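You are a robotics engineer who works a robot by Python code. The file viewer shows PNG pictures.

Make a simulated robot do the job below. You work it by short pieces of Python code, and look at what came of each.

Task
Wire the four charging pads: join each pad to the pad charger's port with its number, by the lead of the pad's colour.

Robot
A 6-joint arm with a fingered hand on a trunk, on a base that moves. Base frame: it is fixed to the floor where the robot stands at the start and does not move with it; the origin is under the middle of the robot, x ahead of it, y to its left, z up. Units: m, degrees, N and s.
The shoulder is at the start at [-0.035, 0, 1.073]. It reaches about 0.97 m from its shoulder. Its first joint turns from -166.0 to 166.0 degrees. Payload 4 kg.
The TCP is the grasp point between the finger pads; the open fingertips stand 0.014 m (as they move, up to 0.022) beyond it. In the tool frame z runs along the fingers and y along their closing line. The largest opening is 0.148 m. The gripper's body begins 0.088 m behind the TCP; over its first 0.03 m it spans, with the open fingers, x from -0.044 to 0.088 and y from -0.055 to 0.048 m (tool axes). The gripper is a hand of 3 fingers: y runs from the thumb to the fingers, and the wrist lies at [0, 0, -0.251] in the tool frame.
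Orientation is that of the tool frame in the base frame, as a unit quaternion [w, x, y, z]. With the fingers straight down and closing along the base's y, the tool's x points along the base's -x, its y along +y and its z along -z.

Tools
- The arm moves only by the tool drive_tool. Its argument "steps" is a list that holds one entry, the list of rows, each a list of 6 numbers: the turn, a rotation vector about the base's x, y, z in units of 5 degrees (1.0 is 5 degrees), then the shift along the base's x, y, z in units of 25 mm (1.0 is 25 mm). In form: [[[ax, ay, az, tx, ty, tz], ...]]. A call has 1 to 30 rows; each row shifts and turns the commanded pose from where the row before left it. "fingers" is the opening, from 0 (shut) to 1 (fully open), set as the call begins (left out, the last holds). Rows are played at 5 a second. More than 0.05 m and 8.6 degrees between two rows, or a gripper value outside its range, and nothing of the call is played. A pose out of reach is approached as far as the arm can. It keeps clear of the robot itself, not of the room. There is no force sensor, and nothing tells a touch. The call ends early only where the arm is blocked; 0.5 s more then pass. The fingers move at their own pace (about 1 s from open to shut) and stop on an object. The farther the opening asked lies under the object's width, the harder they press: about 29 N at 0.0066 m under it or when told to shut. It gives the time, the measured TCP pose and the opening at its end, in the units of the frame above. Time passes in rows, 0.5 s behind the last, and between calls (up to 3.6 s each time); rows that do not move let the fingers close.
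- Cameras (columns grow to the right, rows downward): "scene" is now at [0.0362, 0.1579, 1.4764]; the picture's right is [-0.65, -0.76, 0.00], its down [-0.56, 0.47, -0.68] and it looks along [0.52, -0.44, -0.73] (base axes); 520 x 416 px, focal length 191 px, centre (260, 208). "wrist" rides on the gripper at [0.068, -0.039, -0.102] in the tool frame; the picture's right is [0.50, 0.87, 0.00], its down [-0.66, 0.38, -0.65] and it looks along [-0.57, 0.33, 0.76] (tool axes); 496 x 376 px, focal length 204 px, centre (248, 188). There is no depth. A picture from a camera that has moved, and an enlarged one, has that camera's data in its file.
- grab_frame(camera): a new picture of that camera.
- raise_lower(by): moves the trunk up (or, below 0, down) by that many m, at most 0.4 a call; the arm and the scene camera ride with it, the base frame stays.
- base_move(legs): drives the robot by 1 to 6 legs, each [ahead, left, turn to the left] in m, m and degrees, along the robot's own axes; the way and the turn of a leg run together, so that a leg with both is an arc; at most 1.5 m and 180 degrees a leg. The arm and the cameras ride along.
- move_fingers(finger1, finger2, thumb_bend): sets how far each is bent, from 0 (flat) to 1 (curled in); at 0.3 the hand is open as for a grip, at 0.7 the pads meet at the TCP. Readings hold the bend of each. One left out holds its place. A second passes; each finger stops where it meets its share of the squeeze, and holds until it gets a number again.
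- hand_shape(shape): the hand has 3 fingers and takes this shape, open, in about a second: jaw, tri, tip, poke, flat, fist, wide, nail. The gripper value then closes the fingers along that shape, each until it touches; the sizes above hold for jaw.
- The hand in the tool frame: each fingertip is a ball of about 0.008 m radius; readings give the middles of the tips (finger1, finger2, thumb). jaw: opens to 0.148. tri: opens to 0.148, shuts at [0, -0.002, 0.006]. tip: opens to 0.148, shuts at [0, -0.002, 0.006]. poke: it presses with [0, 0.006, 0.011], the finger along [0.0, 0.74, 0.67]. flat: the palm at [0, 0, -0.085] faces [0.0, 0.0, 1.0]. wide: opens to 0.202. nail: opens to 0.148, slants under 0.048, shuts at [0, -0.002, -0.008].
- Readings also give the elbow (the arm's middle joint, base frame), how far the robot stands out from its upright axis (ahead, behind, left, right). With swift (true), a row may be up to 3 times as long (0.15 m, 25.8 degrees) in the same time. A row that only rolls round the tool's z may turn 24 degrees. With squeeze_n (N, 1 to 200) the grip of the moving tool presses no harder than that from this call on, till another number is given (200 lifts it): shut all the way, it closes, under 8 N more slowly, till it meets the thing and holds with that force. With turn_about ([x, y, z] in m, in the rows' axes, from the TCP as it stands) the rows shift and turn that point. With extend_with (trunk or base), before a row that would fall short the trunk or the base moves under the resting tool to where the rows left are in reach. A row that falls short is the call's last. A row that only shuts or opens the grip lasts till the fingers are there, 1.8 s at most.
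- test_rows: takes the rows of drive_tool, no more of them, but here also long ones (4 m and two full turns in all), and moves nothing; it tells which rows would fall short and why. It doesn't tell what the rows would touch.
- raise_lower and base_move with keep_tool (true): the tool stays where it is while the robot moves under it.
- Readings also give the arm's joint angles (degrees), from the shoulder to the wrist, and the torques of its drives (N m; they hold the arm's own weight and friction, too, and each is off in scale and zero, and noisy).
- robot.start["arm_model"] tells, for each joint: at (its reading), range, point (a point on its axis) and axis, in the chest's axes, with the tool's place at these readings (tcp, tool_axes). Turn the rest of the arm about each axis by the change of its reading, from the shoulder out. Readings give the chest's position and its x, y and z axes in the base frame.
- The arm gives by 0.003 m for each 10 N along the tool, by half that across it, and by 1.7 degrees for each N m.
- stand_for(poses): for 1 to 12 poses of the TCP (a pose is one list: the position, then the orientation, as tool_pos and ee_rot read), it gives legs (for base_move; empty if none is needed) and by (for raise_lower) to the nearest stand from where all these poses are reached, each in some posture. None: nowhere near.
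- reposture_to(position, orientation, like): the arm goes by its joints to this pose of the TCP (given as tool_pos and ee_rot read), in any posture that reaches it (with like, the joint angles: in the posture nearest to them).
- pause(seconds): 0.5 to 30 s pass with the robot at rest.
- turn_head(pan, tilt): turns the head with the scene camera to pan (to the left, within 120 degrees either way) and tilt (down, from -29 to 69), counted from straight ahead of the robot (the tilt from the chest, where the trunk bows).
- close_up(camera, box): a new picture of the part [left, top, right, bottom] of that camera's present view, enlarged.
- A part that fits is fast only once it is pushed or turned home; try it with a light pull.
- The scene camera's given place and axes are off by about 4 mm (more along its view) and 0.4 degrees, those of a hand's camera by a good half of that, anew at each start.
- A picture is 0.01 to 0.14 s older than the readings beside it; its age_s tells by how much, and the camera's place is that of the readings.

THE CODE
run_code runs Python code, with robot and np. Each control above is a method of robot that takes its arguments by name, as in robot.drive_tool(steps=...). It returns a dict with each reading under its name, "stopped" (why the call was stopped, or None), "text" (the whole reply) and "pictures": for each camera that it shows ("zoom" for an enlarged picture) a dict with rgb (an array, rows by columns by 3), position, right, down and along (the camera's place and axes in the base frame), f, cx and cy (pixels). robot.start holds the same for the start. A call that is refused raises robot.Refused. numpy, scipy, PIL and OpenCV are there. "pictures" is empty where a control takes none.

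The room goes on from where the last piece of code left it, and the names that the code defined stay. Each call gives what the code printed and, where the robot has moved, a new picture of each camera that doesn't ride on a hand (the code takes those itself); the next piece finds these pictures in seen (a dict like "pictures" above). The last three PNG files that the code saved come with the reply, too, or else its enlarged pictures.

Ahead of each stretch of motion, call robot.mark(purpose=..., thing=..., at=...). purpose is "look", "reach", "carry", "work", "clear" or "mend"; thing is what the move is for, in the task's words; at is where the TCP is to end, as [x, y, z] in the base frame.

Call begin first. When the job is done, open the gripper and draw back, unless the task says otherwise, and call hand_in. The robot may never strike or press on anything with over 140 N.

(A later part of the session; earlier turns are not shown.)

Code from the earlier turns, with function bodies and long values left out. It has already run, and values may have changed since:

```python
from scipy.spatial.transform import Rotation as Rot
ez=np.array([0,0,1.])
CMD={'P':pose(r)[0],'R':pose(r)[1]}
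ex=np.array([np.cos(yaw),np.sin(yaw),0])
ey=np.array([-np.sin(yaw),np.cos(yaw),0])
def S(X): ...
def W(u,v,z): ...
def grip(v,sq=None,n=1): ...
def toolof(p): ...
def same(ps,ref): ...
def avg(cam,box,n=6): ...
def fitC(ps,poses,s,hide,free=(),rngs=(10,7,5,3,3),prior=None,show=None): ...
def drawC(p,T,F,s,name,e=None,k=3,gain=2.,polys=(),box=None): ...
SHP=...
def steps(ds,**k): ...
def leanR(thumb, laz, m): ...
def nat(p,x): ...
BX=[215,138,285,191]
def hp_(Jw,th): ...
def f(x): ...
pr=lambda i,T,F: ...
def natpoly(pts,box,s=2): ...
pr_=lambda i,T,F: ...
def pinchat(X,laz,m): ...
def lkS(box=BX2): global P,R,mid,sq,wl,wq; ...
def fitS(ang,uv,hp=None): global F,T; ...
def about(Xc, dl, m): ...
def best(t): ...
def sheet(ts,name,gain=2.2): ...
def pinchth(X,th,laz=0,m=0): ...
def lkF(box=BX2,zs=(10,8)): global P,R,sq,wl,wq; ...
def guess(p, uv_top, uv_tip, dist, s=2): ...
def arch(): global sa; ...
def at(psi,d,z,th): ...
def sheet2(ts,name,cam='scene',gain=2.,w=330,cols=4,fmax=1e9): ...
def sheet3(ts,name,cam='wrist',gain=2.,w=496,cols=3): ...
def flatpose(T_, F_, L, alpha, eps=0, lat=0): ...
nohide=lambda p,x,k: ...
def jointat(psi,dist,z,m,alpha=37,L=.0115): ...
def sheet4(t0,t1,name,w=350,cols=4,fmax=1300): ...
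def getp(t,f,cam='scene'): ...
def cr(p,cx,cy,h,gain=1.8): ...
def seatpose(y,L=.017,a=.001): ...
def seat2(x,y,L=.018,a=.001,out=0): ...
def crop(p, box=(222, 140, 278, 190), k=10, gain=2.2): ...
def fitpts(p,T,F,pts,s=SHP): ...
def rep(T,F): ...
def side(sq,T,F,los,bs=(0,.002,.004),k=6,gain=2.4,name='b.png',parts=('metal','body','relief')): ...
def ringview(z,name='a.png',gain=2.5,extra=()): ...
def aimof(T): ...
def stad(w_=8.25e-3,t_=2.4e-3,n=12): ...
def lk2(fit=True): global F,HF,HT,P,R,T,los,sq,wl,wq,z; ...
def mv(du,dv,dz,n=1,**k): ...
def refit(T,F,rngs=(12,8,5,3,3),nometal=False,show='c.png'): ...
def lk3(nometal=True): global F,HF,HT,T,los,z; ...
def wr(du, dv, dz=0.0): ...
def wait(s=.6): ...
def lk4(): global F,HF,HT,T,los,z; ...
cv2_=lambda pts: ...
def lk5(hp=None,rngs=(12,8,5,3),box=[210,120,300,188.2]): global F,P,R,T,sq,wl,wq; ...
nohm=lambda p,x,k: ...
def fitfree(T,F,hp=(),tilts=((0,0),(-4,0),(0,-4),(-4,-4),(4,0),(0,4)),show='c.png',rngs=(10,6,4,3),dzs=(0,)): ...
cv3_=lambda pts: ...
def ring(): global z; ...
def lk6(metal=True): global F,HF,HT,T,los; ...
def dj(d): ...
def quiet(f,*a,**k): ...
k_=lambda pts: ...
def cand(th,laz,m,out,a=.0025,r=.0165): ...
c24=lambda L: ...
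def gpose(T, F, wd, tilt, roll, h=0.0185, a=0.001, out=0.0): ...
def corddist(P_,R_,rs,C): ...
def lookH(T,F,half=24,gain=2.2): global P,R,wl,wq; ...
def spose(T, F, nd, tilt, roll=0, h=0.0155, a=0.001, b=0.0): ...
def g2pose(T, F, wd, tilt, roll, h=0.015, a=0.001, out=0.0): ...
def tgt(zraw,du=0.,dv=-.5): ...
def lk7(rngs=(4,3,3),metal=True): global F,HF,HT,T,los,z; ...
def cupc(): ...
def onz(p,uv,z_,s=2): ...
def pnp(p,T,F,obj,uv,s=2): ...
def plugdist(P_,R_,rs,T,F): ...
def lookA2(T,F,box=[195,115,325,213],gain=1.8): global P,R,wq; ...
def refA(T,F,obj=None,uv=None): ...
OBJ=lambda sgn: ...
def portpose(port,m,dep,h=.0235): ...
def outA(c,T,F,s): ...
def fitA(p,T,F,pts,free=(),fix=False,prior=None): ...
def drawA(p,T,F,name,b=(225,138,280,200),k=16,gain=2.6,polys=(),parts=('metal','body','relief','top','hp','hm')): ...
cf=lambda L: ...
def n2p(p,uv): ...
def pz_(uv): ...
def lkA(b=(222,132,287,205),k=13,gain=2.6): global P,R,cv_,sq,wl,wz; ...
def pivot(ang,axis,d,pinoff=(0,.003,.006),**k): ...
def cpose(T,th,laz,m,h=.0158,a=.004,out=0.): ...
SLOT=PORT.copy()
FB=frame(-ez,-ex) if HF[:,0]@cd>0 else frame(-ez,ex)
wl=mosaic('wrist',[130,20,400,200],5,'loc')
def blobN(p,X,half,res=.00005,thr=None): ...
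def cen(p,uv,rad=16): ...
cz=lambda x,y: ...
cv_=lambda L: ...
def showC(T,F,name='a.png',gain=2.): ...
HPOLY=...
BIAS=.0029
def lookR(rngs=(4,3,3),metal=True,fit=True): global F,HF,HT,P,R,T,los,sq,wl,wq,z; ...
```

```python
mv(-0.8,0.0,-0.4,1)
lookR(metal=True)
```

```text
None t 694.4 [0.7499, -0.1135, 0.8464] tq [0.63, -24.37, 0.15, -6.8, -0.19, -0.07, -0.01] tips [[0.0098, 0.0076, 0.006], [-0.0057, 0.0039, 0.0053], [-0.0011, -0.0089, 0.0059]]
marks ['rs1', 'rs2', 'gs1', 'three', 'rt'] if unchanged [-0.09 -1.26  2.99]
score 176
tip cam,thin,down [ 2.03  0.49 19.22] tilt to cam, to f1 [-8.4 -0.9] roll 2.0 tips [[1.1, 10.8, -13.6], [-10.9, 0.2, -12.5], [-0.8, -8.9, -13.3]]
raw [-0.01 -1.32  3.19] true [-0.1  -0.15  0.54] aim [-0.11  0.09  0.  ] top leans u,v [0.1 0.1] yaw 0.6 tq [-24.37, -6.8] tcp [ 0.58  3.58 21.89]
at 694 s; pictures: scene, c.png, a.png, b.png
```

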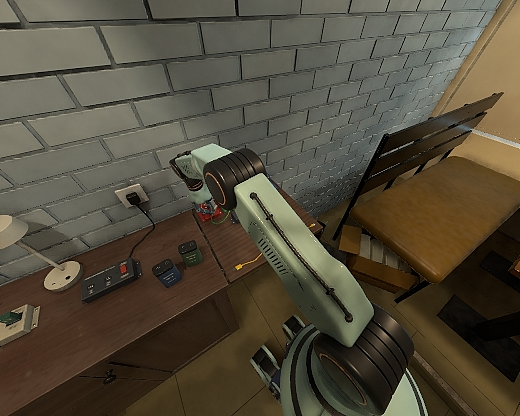

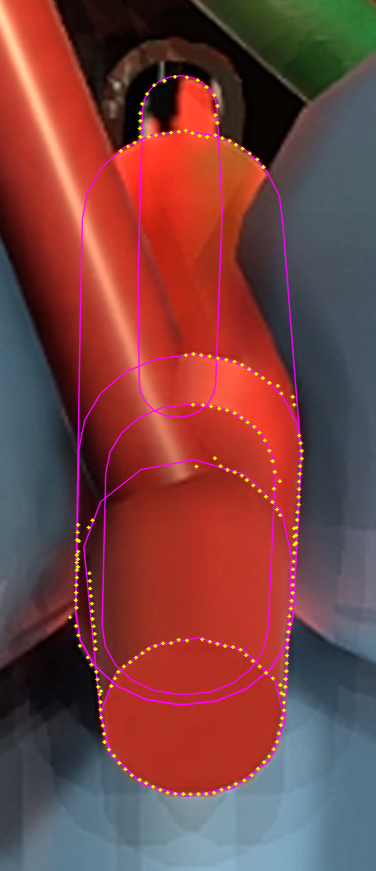

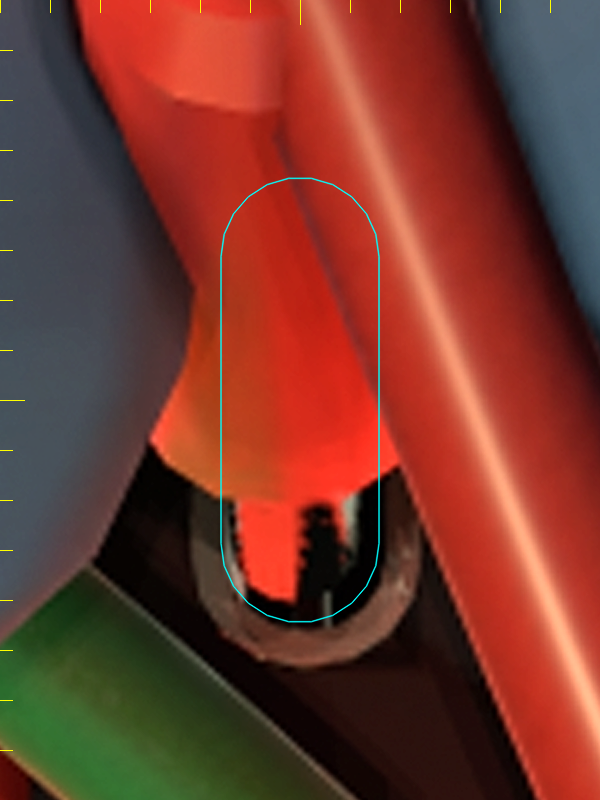

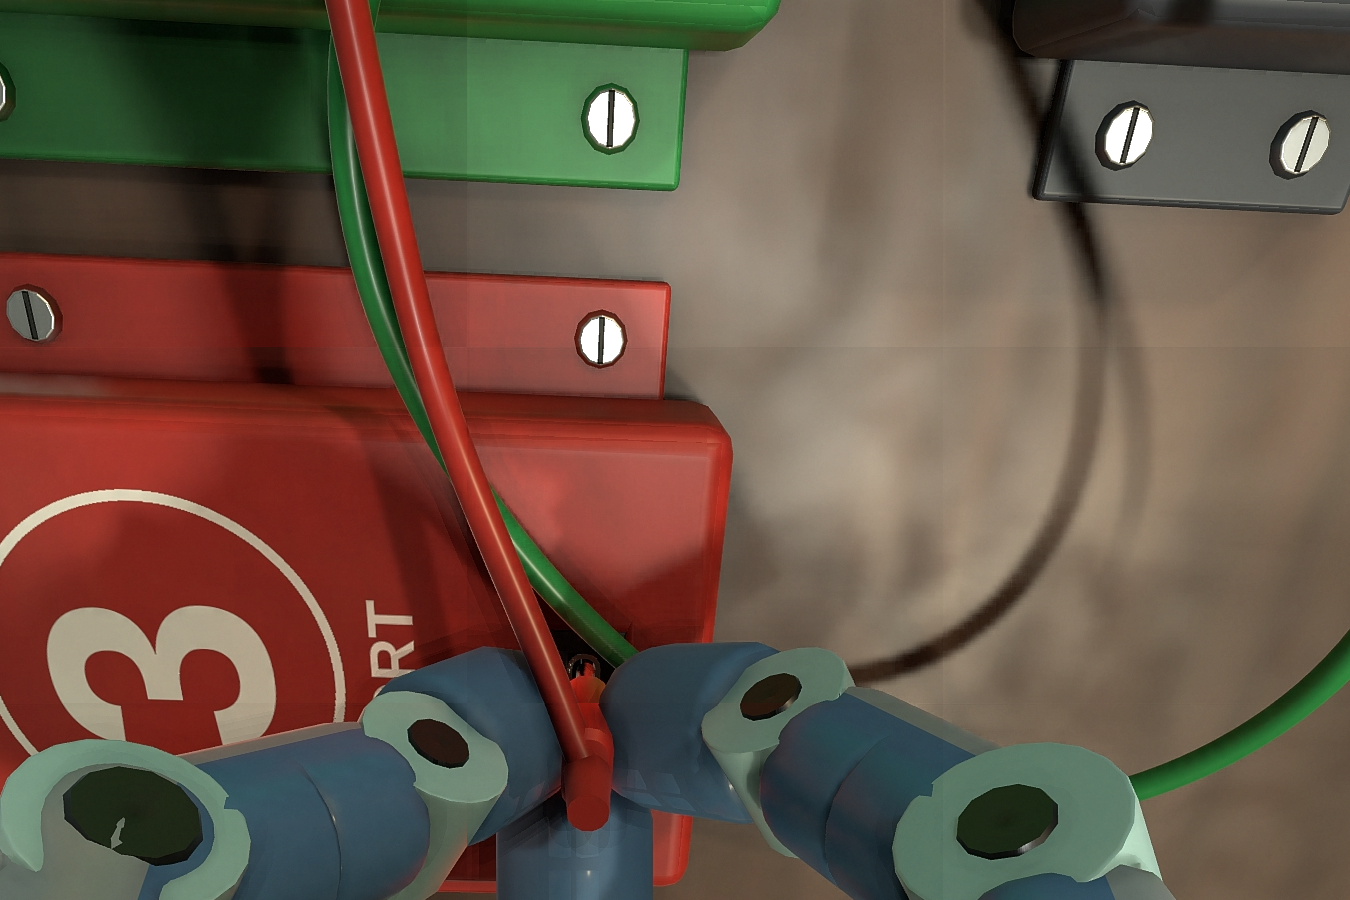

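```python
robot.mark(purpose="work",thing="push the red lead's small plug into the red pad's port",at=[float(x) for x in (CMD['P']-ez*.004)])
mv(0,0.1,-1.3,1)
lookR(metal=False)
```

```text
None t 694.9 [0.7501, -0.1147, 0.8442] tq [0.45, -23.73, 0.17, -7.4, -0.13, -0.13, 0.03] tips [[0.0098, 0.0076, 0.006], [-0.0057, 0.0039, 0.0053], [-0.0011, -0.0089, 0.0059]]
marks ['rs1', 'gs1', 'three', 'rt'] if unchanged [-0.06 -1.39  2.16]
score 171
tip cam,thin,down [ 1.95  0.53 19.43] tilt to cam, to f1 [-8.2 -0.8] roll 2.2 tips [[1.2, 10.7, -13.8], [-10.8, 0.2, -12.7], [-0.8, -8.9, -13.5]]
raw [-0.11 -1.34  1.94] true [-0.19 -0.17 -0.71] aim [-0.17 -0.48  0.  ] top leans u,v [0.2 0.2] yaw 0.3 tq [-23.73, -7.4] tcp [ 0.55  3.5  20.86]
at 695 s; pictures: scene, c.png, a.png, b.png
```

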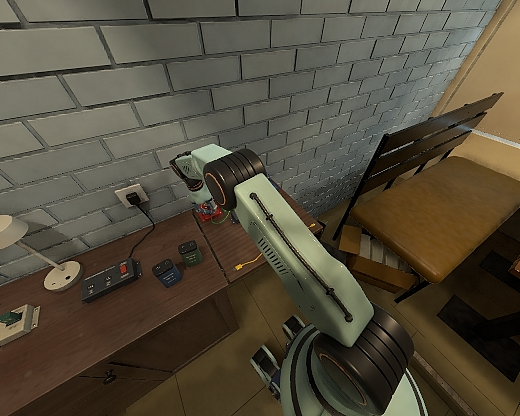

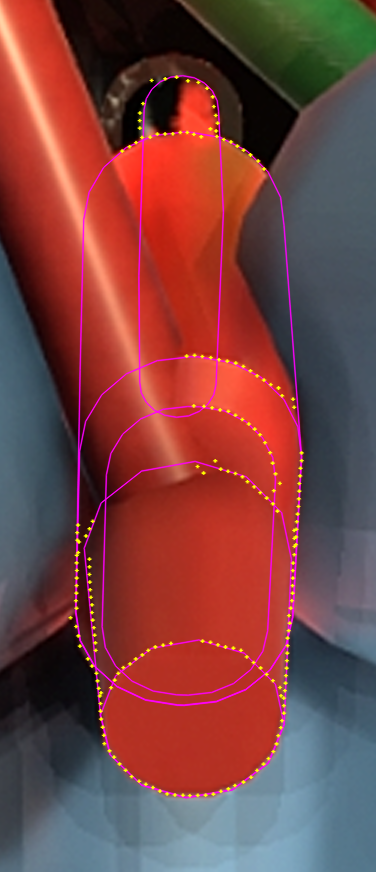

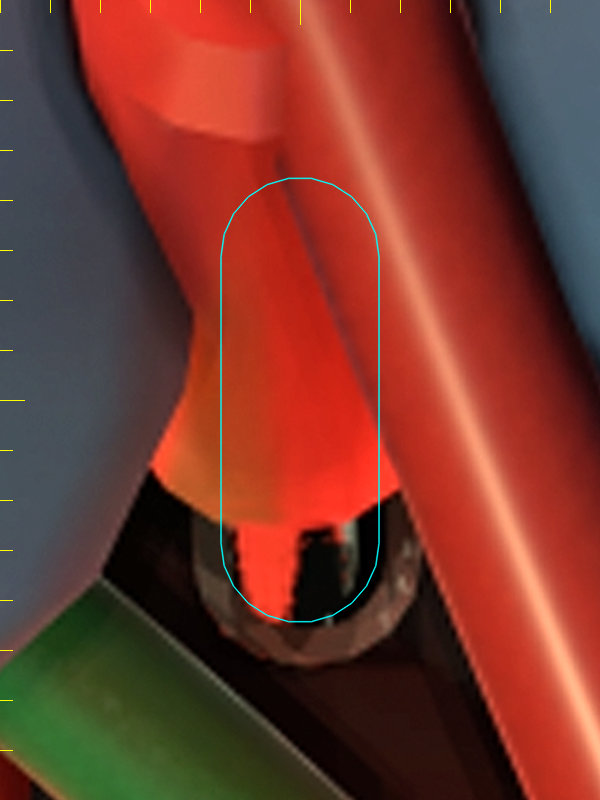

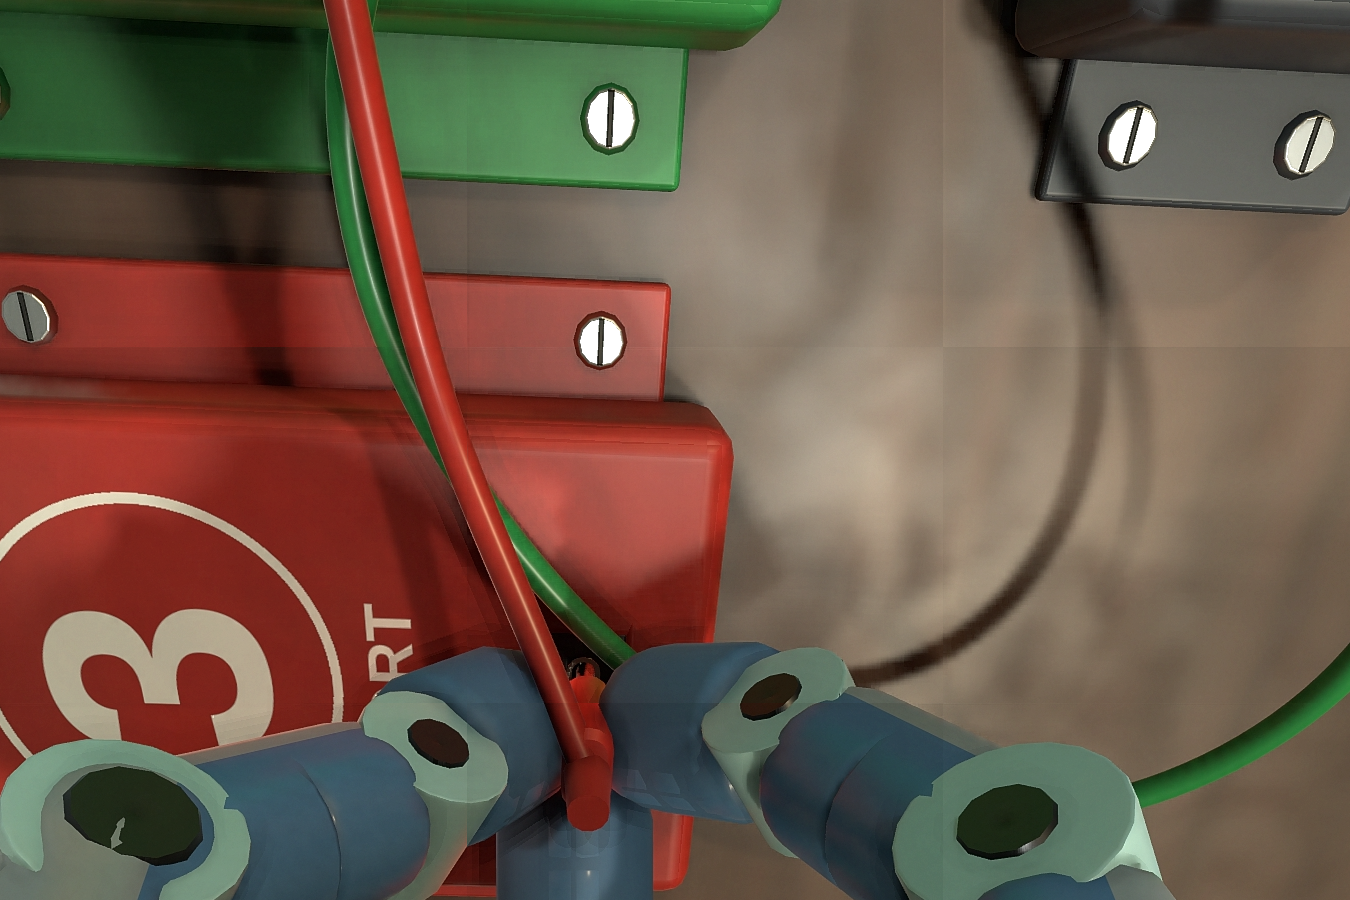

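```python
mv(0.2,0.3,-1.3,1)
lookR(metal=False)
```

```text
None t 695.3 [0.7507, -0.1136, 0.844] tq [0.62, -23.8, 0.13, -7.08, -0.14, 0.01, 0.04] tips [[0.0098, 0.0076, 0.006], [-0.0057, 0.0039, 0.0053], [-0.0011, -0.0089, 0.0059]]
marks ['rs1', 'gs1', 'three', 'rt'] if unchanged [-0.04 -1.33  0.86]
score 171
tip cam,thin,down [ 1.97  0.43 19.4 ] tilt to cam, to f1 [-8.2 -1.1] roll 2.3 tips [[1.2, 10.7, -13.9], [-10.8, 0.3, -12.7], [-0.8, -8.9, -13.4]]
raw [ 0.06 -1.34  0.9 ] true [-0.02 -0.17 -1.76] aim [ 0.03 -0.95  0.  ] top leans u,v [-0.2  0.3] yaw 0.2 tq [-23.8, -7.08] tcp [ 0.58  3.51 19.78]
at 695 s; pictures: scene, c.png, a.png, b.png
```

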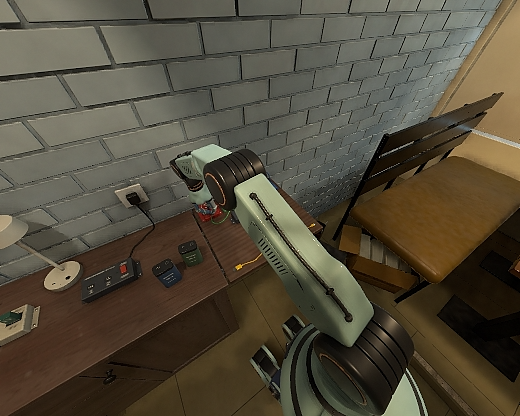

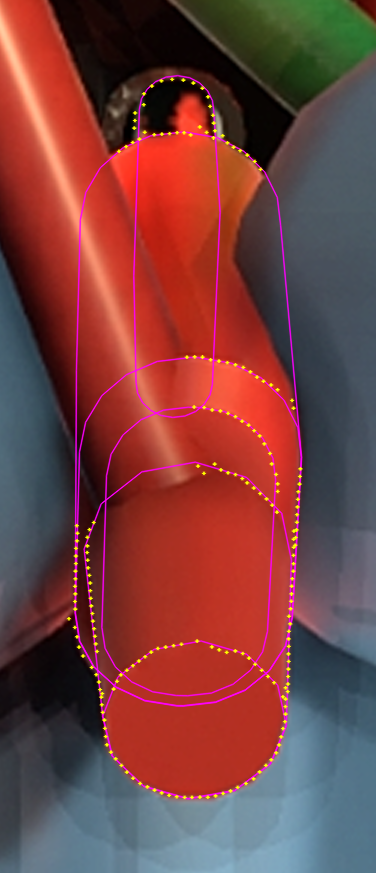

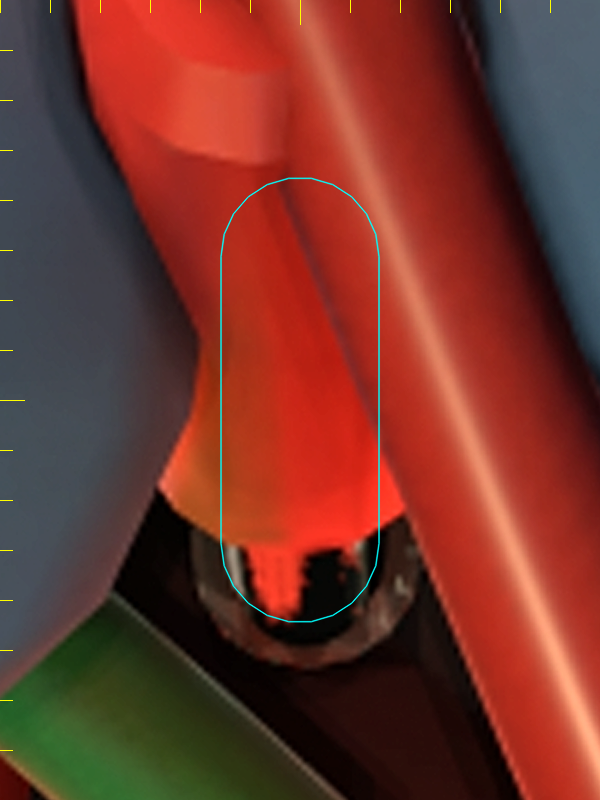

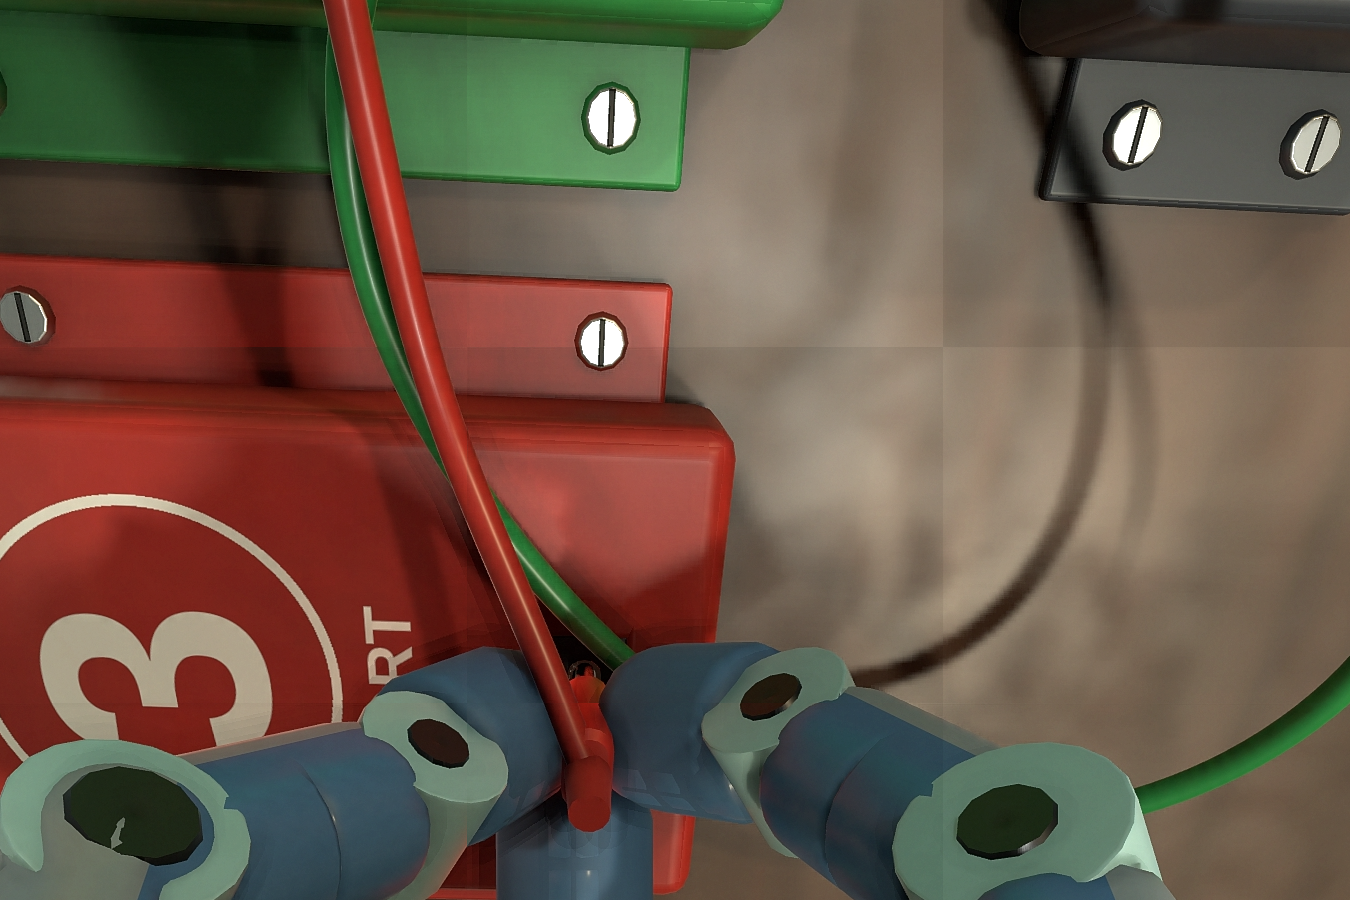

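```python
mv(0.1,0.0,-1.4,1)
lookR(metal=False)
```

```text
None t 695.8 [0.7501, -0.1141, 0.8424] tq [0.42, -22.53, 0.36, -6.41, -0.13, -0.09, 0.06] tips [[0.0098, 0.0076, 0.006], [-0.0057, 0.0039, 0.0053], [-0.0011, -0.0089, 0.0059]]
marks ['rs1', 'gs1', 'three', 'rt'] if unchanged [ 0.17 -1.28 -0.24]
score 178
tip cam,thin,down [ 2.17  0.52 19.1 ] tilt to cam, to f1 [-7.9 -0.8] roll 2.3 tips [[1.1, 10.7, -13.5], [-10.9, 0.3, -12.4], [-0.8, -8.9, -13.1]]
raw [ 0.1  -1.43  0.08] true [ 0.02 -0.26 -2.57] aim [ 0.09 -1.39  0.  ] top leans u,v [0.  0.7] yaw 0.3 tq [-22.53, -6.41] tcp [ 0.69  3.59 18.63]
at 696 s; pictures: scene, c.png, a.png, b.png
```

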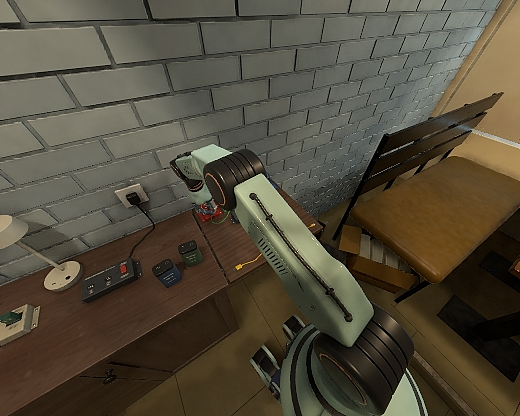

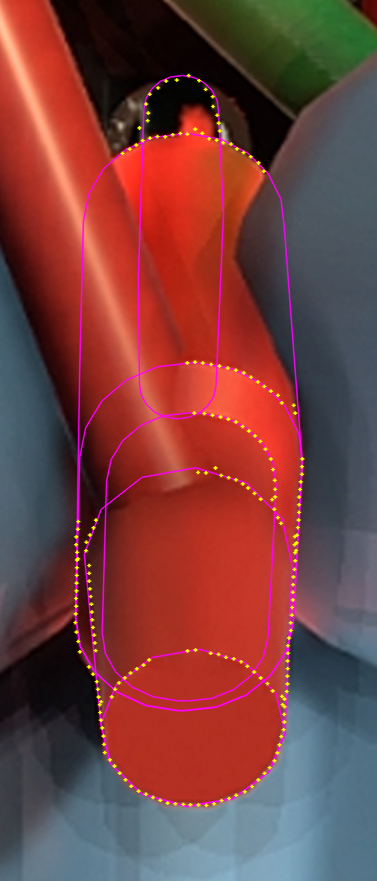

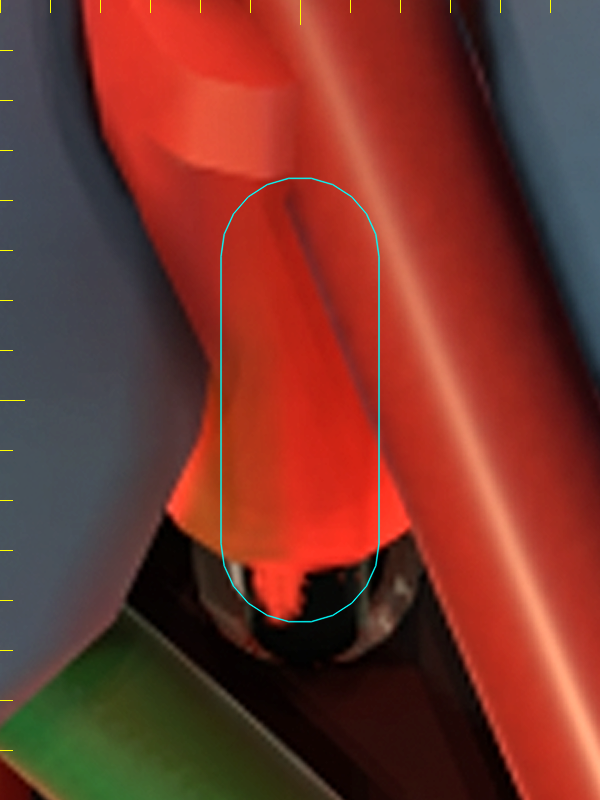

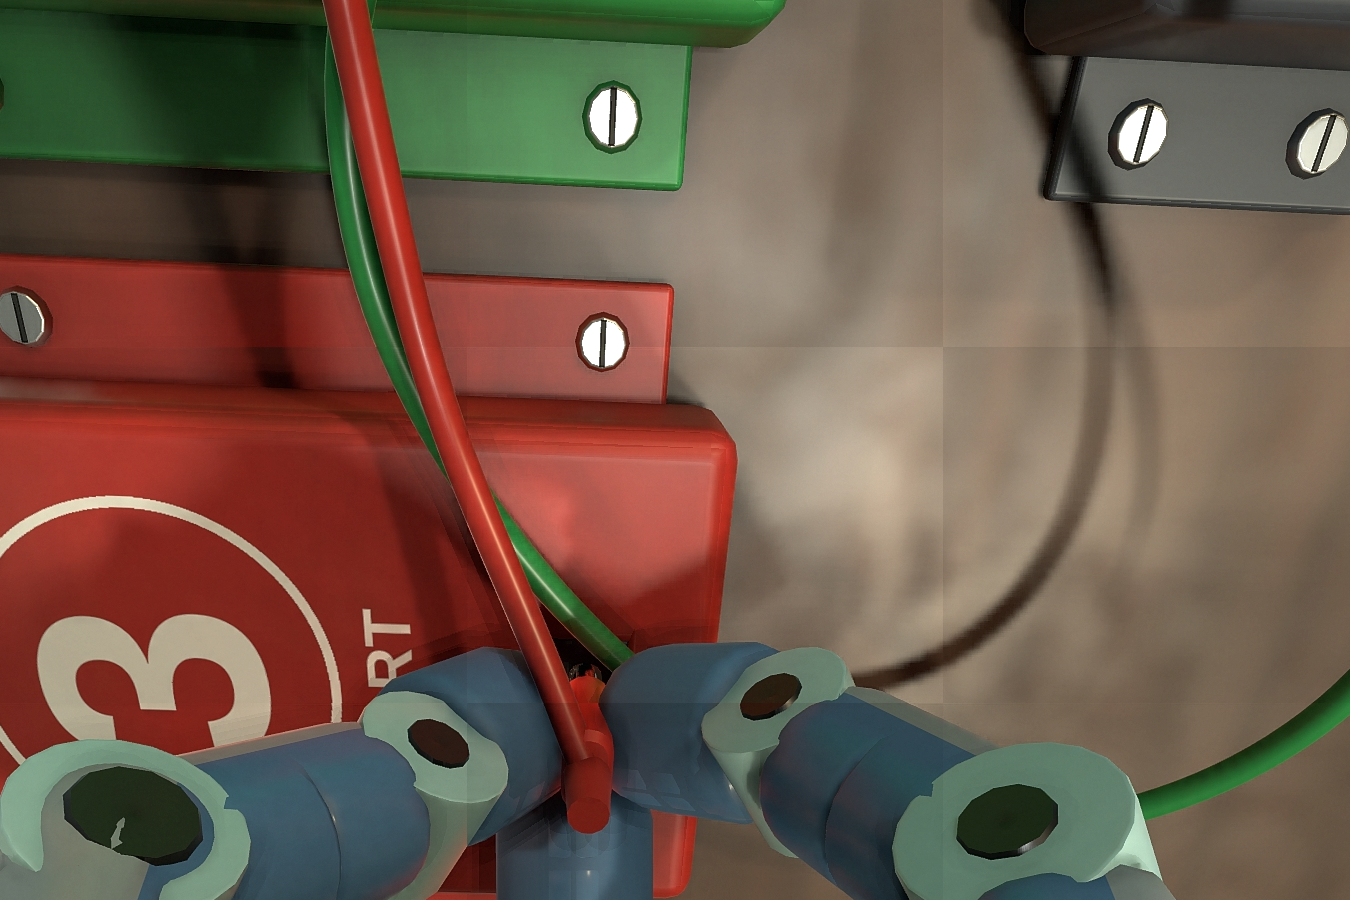

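```python
mv(0.0,-0.1,-1.4,1)
lookR(metal=False)
```

```text
None t 696.2 [0.7501, -0.1139, 0.8419] tq [0.45, -21.33, 0.14, -6.06, -0.13, 0.02, 0.0] tips [[0.0098, 0.0076, 0.006], [-0.0057, 0.0039, 0.0053], [0.0002, -0.0073, 0.0058]]
marks ['rs1', 'gs1', 'three', 'rt'] if unchanged [ 0.09 -1.29 -0.49]
score 178
tip cam,thin,down [ 2.33  0.53 18.79] tilt to cam, to f1 [-7.1 -0.8] roll 2.6 tips [[1.2, 10.7, -13.1], [-10.8, 0.3, -12.3], [-0.4, -6.9, -13.0]]
raw [ 0.09 -1.41 -0.17] true [ 0.01 -0.24 -2.82] aim [ 0.09 -1.48  0.  ] top leans u,v [-0.   1.5] yaw -0.0 tq [-21.33, -6.06] tcp [ 0.67  3.73 18.06]
at 696 s; pictures: scene, c.png, a.png, b.png
```

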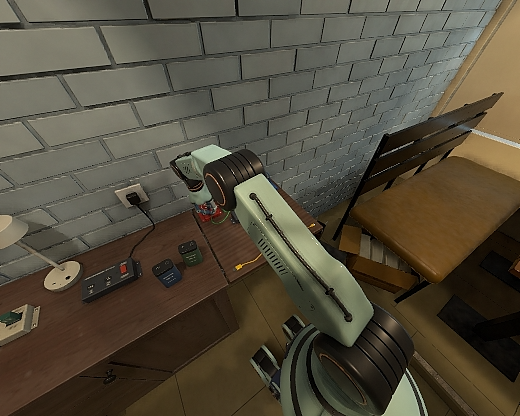

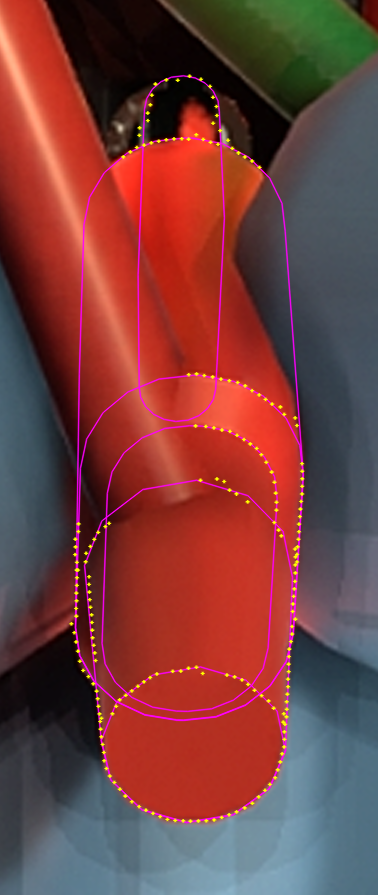

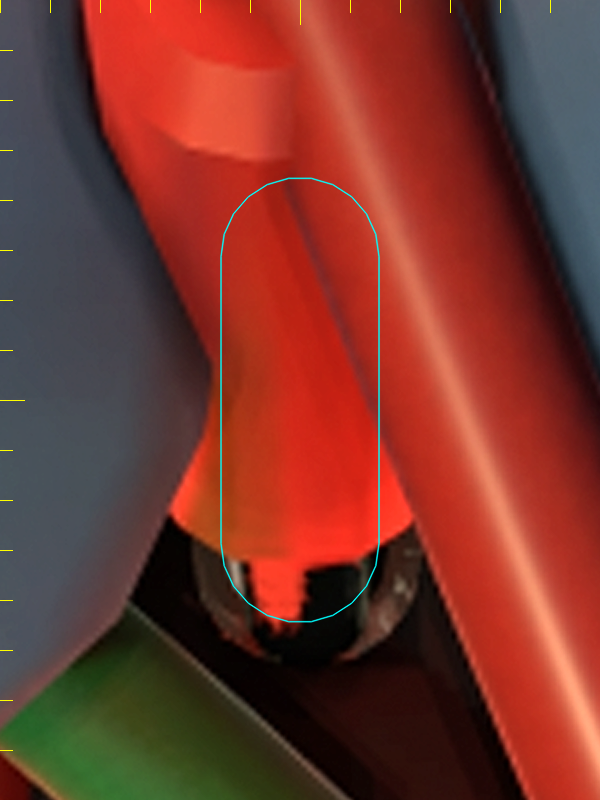

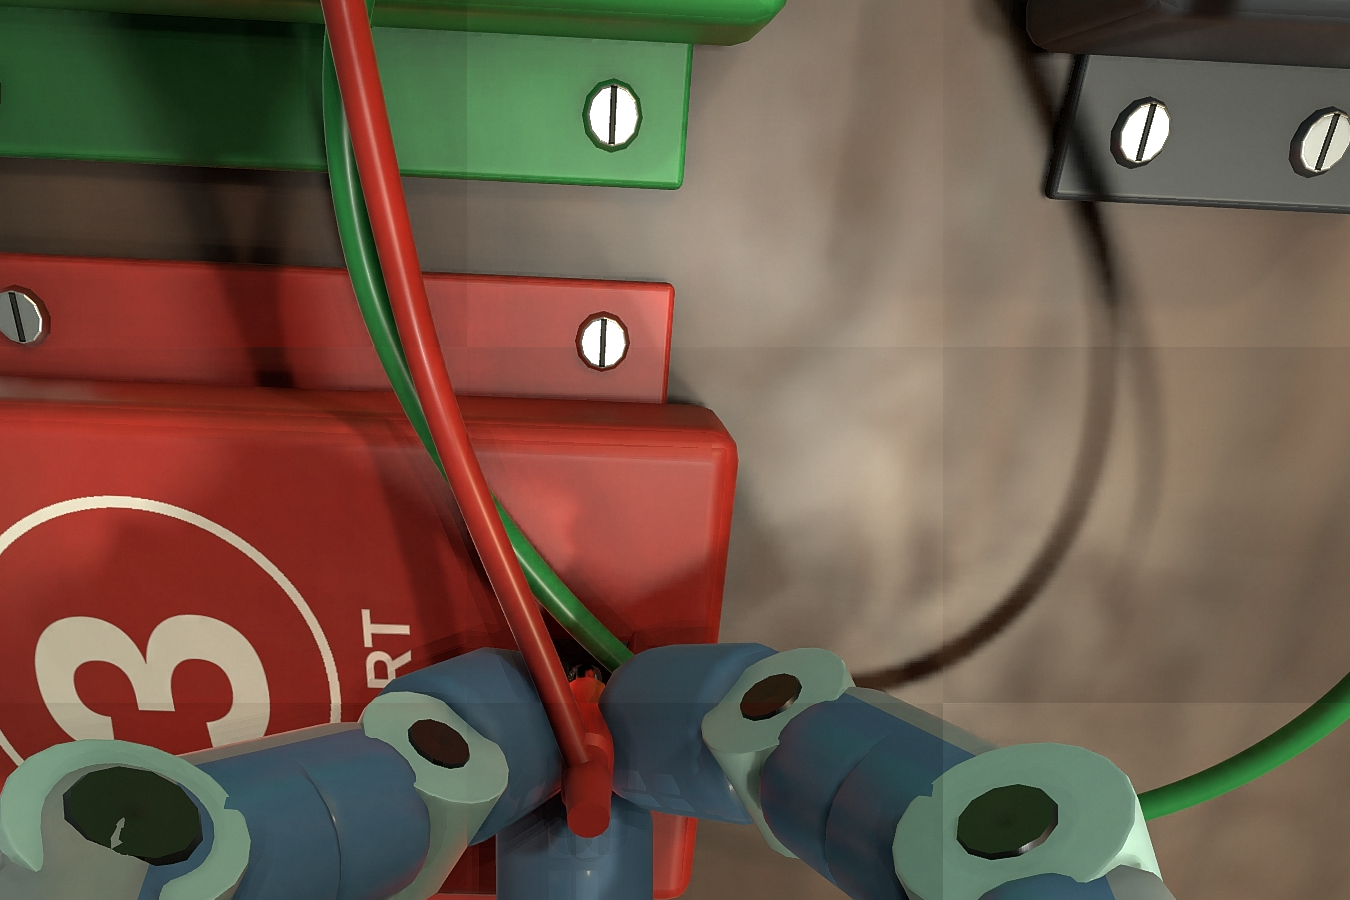

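```python
mv(0,-0.2,1.5,1)
grip(.08,6,4)
lookR(metal=False)
```

```text
None t 696.5 [0.7501, -0.1138, 0.8422] tq [0.68, -23.3, 0.16, -6.52, -0.04, 0.08, -0.05] tips [[0.0098, 0.0076, 0.006], [-0.0057, 0.0039, 0.0053], [0.0, -0.0092, 0.0061]]
None t 698.1 pos [0.7501, -0.1139, 0.8419] width 0.0113 bend [0.67, 0.67, 0.67] tips [[0.0118, 0.0062, 0.0059], [-0.0118, 0.0069, 0.0062], [-0.0001, -0.0142, 0.0062]] tq [0.9, -24.0, 0.24, -7.12, -0.16, -0.07, -0.04]
marks ['rs1', 'gs1', 'three'] if unchanged [ 0.07 -1.27 -0.19]
score 75
tip cam,thin,down [ 5.69  0.53 13.82] tilt to cam, to f1 [-6.8 -0.4] roll 1.1 tips [[0.7, 10.7, -8.1], [-20.1, -0.1, -5.3], [0.2, -12.9, -7.6]]
raw [ 0.28 -3.86  5.23] true [ 0.19 -2.69  2.58] aim [ 0.12 -1.57  0.  ] top leans u,v [0.5 1.7] yaw 1.5 tq [-24.0, -7.12] tcp [ 0.67  3.85 18.04]
at 698 s; pictures: scene, c.png, a.png, b.png
```

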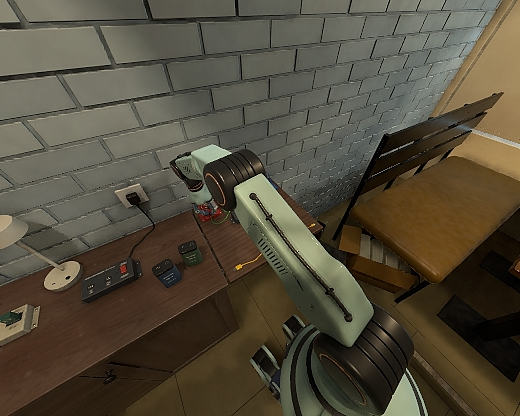

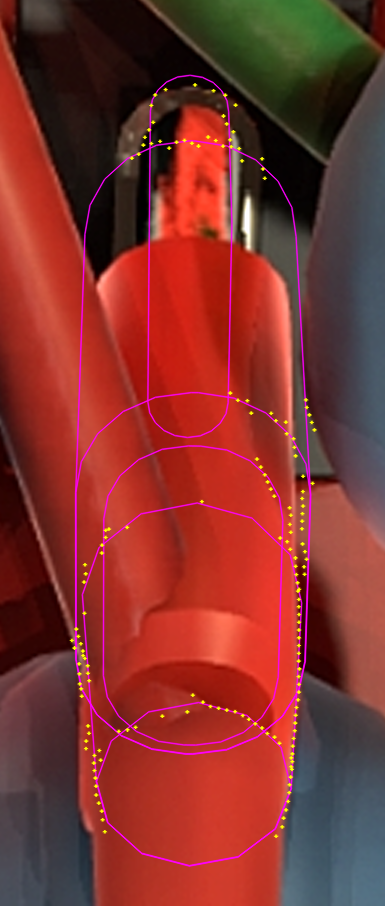

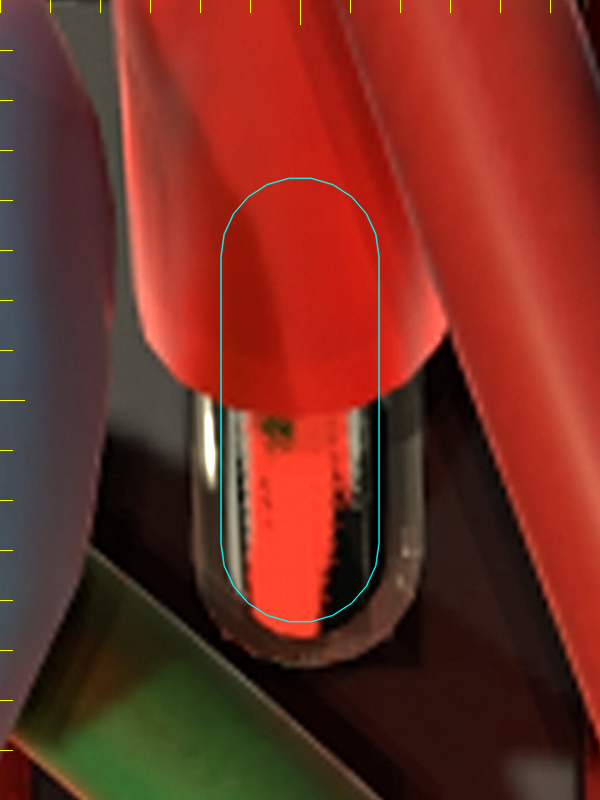

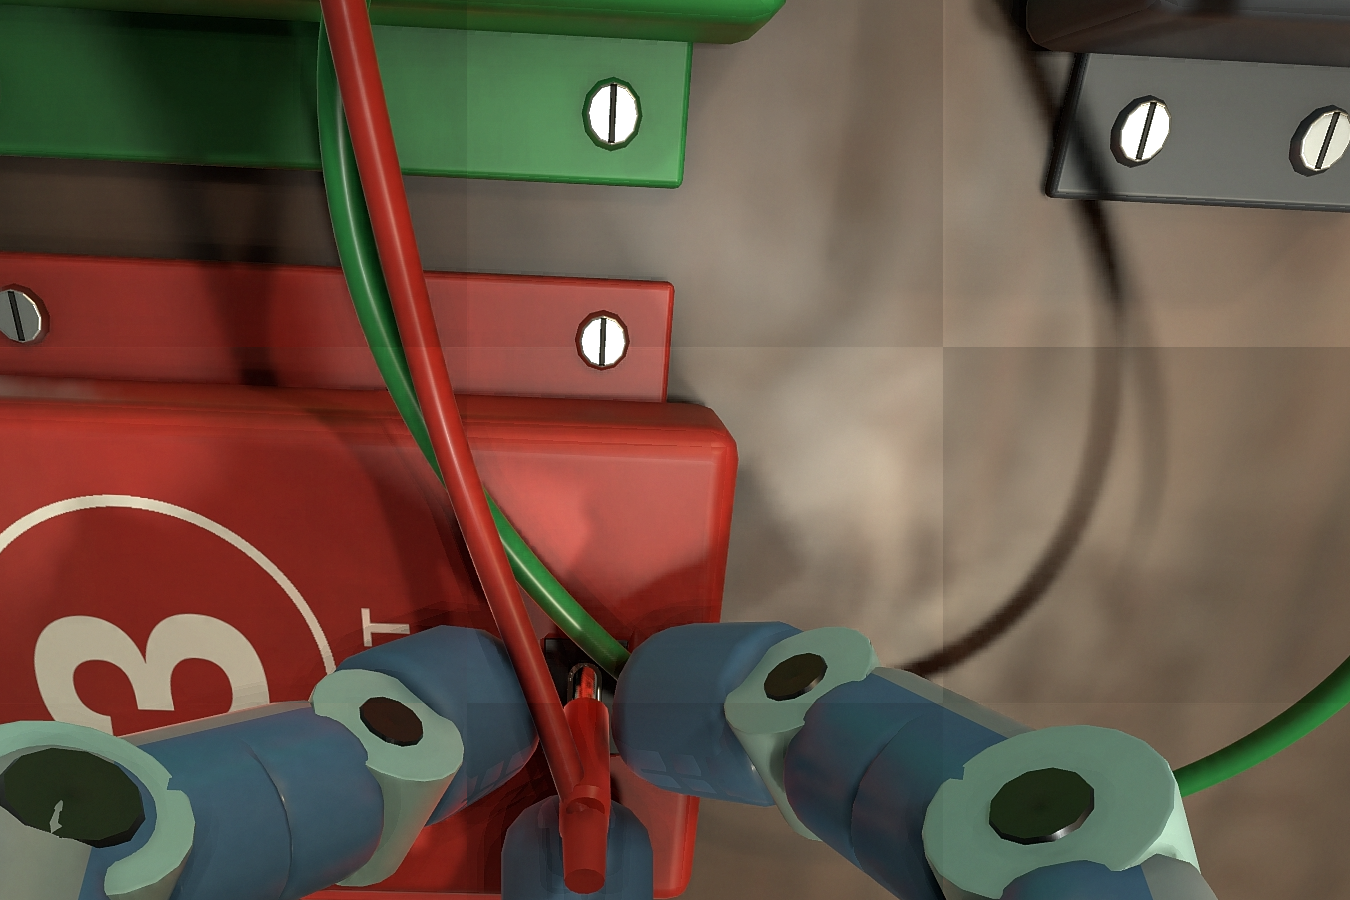

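```python
print(SHP)
print(HPOLY, BX)
wq=avg('wrist',[235,140,260,205],6);same([wq],wl)
nohide=lambda p,x,k:np.zeros(len(x),bool)
Ts=SLOT+W(0,0,0)*0
res=[]
for ln in (8,12,16,20,24):
    Q=Rot.from_rotvec(-ex*np.radians(ln)).as_matrix()
    T0=SLOT+(ex*.09-ey*1.5+ez*.3)*.001;F0=Q@FB
    print(ln,np.degrees(-S(F0[:,2])[:2]).round(1))
    drawC(wq,T0,F0,SHP,'t%d.png'%ln)
from PIL import Image
ims=[Image.open('t%d.png'%l) for l in (8,12,16,20,24)]
Wd=sum(i.width for i in ims);Hh=max(i.height for i in ims);o=Image.new('RGB',(Wd,Hh));x=0
for i in ims:o.paste(i,(x,0));x+=i.width
o.save('c.png')
```

```text
{'mw': np.float64(8.103934264181921), 'mt': np.float64(2.3549139615993187), 'L0': np.float64(7.683852376715836), 'bw': 10.89, 'bt': np.float64(6.048622564659163), 'brc': np.float64(2.9320068379864503), 'L1': np.float64(22.80542883674521), 'w2': np.float64(8.971389590040262), 't2': np.float64(4.578457299093251), 'rc2': np.float64(2.12963094776369), 'L2': np.float64(23.863730821122623), 'r1': np.float64(2.8396820333306065), 'r2': np.float64(2.3582599372999766), 'L3': np.float64(32.70143850272118), 'ph': np.float64(1.8748970233421924)}
[[(220.0, 151.38888888888889), (226.66666666666666, 149.16666666666666), (230.27777777777777, 140.0), (238.61111111111111, 140.0), (242.77777777777777, 152.77777777777777), (244.44444444444446, 156.66666666666666), (247.22222222222223, 164.44444444444446), (247.77777777777777, 171.38888888888889), (243.33333333333334, 173.33333333333334), (242.22222222222223, 173.33333333333334), (241.94444444444446, 178.33333333333334), (224.44444444444446, 188.88888888888889), (220.0, 188.88888888888889)], [(275.0, 148.33333333333334), (262.77777777777777, 148.5), (257.77777777777777, 150.0), (253.05555555555554, 153.5), (250.44444444444446, 158.05555555555554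), (249.55555555555554, 161.38888888888889), (251.11111111111111, 164.72222222222223), (252.5, 167.22222222222223), (252.88888888888889, 171.11111111111111), (252.66666666666666, 178.33333333333334), (258.8888888888889, 181.66666666666666), (275.0, 184.44444444444446)]] [215, 138, 285, 191]
8 [-0.  8.]
12 [-0.  11.9]
16 [ 0.  15.8]
20 [-0.  19.6]
24 [ 0.  23.3]
at 698 s; pictures: t20.png, t24.png, c.png
```

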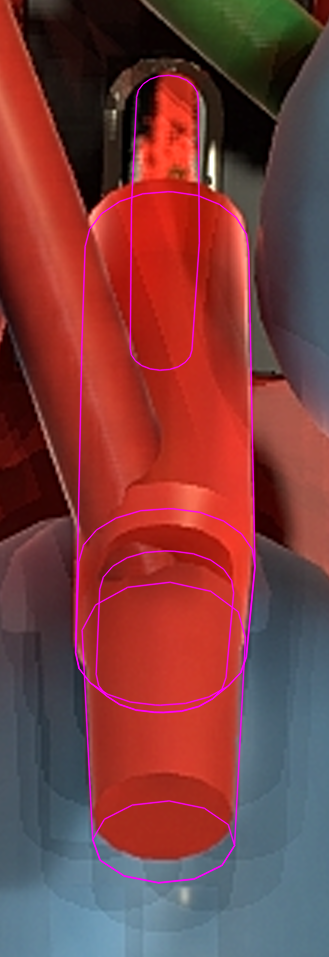

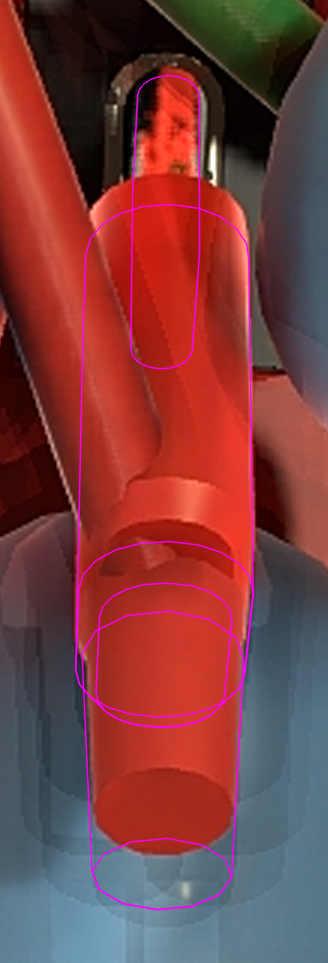

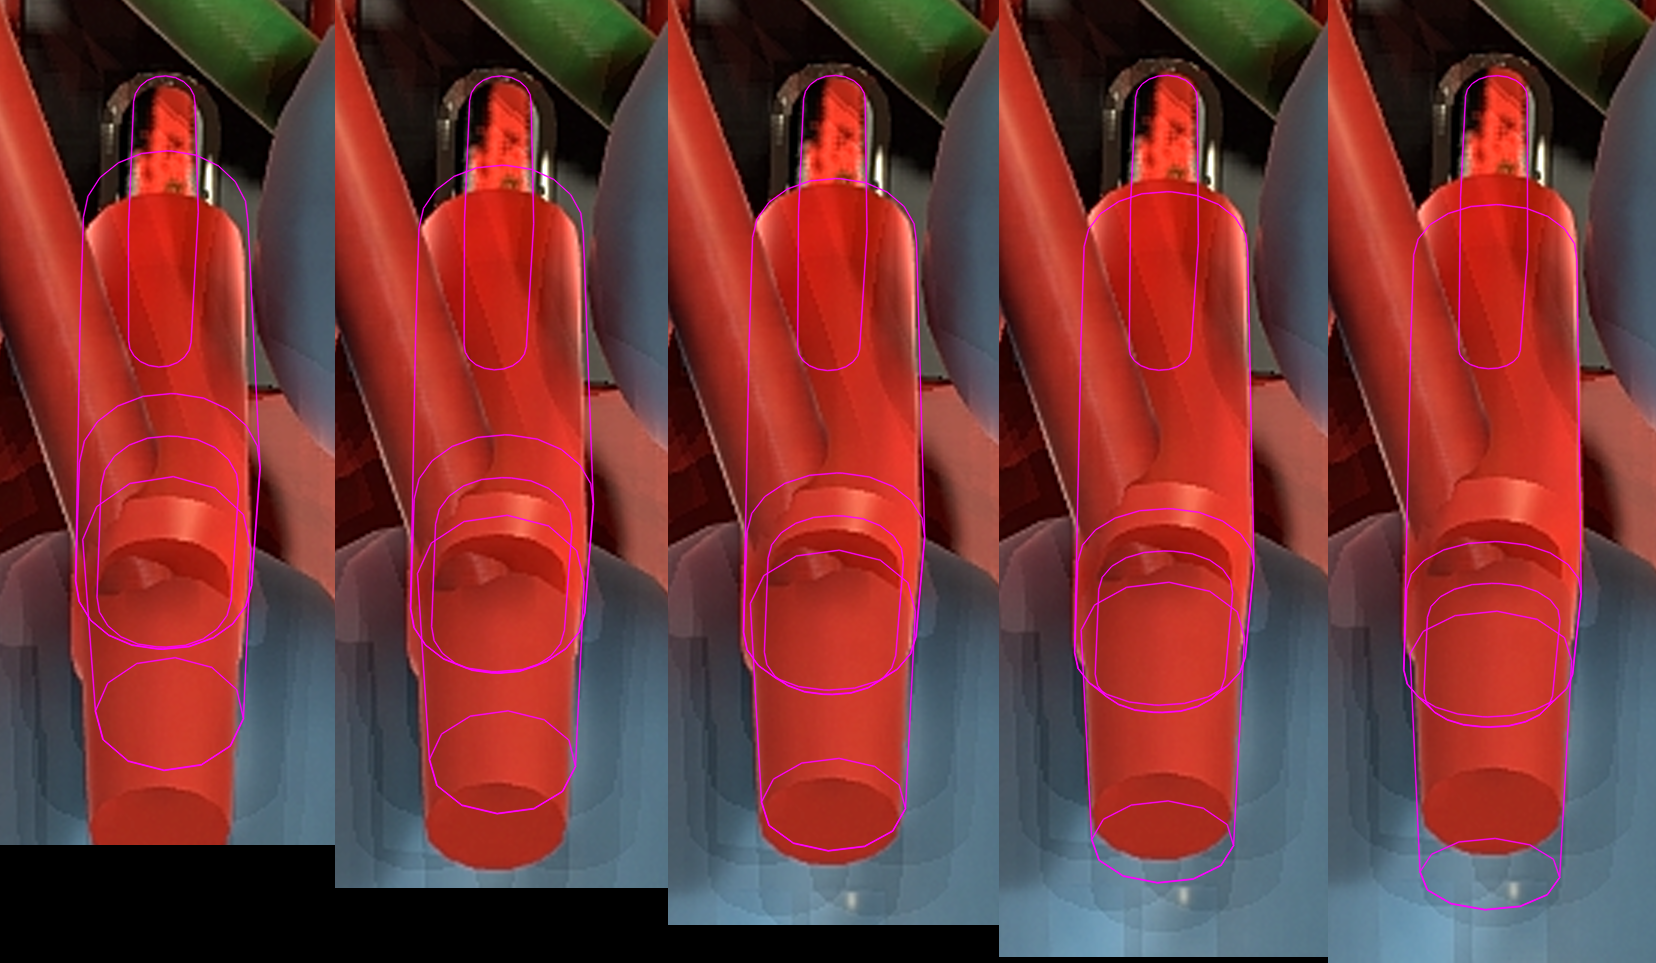

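```python
Q=Rot.from_rotvec(-ex*np.radians(17.5)).as_matrix()
(po,),_=fitC([wq],[(SLOT+(ex*.09-ey*1.5+ez*.3)*.001,Q@FB)],SHP,lambda p,x,k:(nat(p,x)[:,0]<243.5)&(nat(p,x)[:,1]<178),rngs=(5,4,3))
T,F=po;drawC(wq,T,F,SHP,'c.png')
a,los=aimof(T);print('raw',(S(T-SLOT)*1000).round(2),'true',(S(T+los*BIAS-SLOT)*1000).round(2),'lean',np.degrees(-S(F[:,2])[:2]).round(1))
P,R=toolof(wl);cupc();print([ (S(P+R@t_-SLOT)*1000).round(1) for t_ in wl['tips']]);print('hand z',S(R[:,2]).round(3),'rel upright',np.degrees(Rot.from_matrix(R@leanR(330,0,0).T).as_rotvec()).round(1))
```

```text
med res 0.25 n 268 {}
raw [ 0.2  -1.67  0.45] true [ 0.12 -0.5  -2.21] lean [-0.  17.3]
cup centre [1.16 2.84] radius 13.65 height 12.03
[array([-10.3,  -4.6,  13.5]), array([-0.1, 16.4,  9.9]), array([13.3, -3.5, 12.8])]
hand z [-0.009 -0.149 -0.989] rel upright [-8.4  1.9  2.6]
at 698 s; pictures: c.png
```

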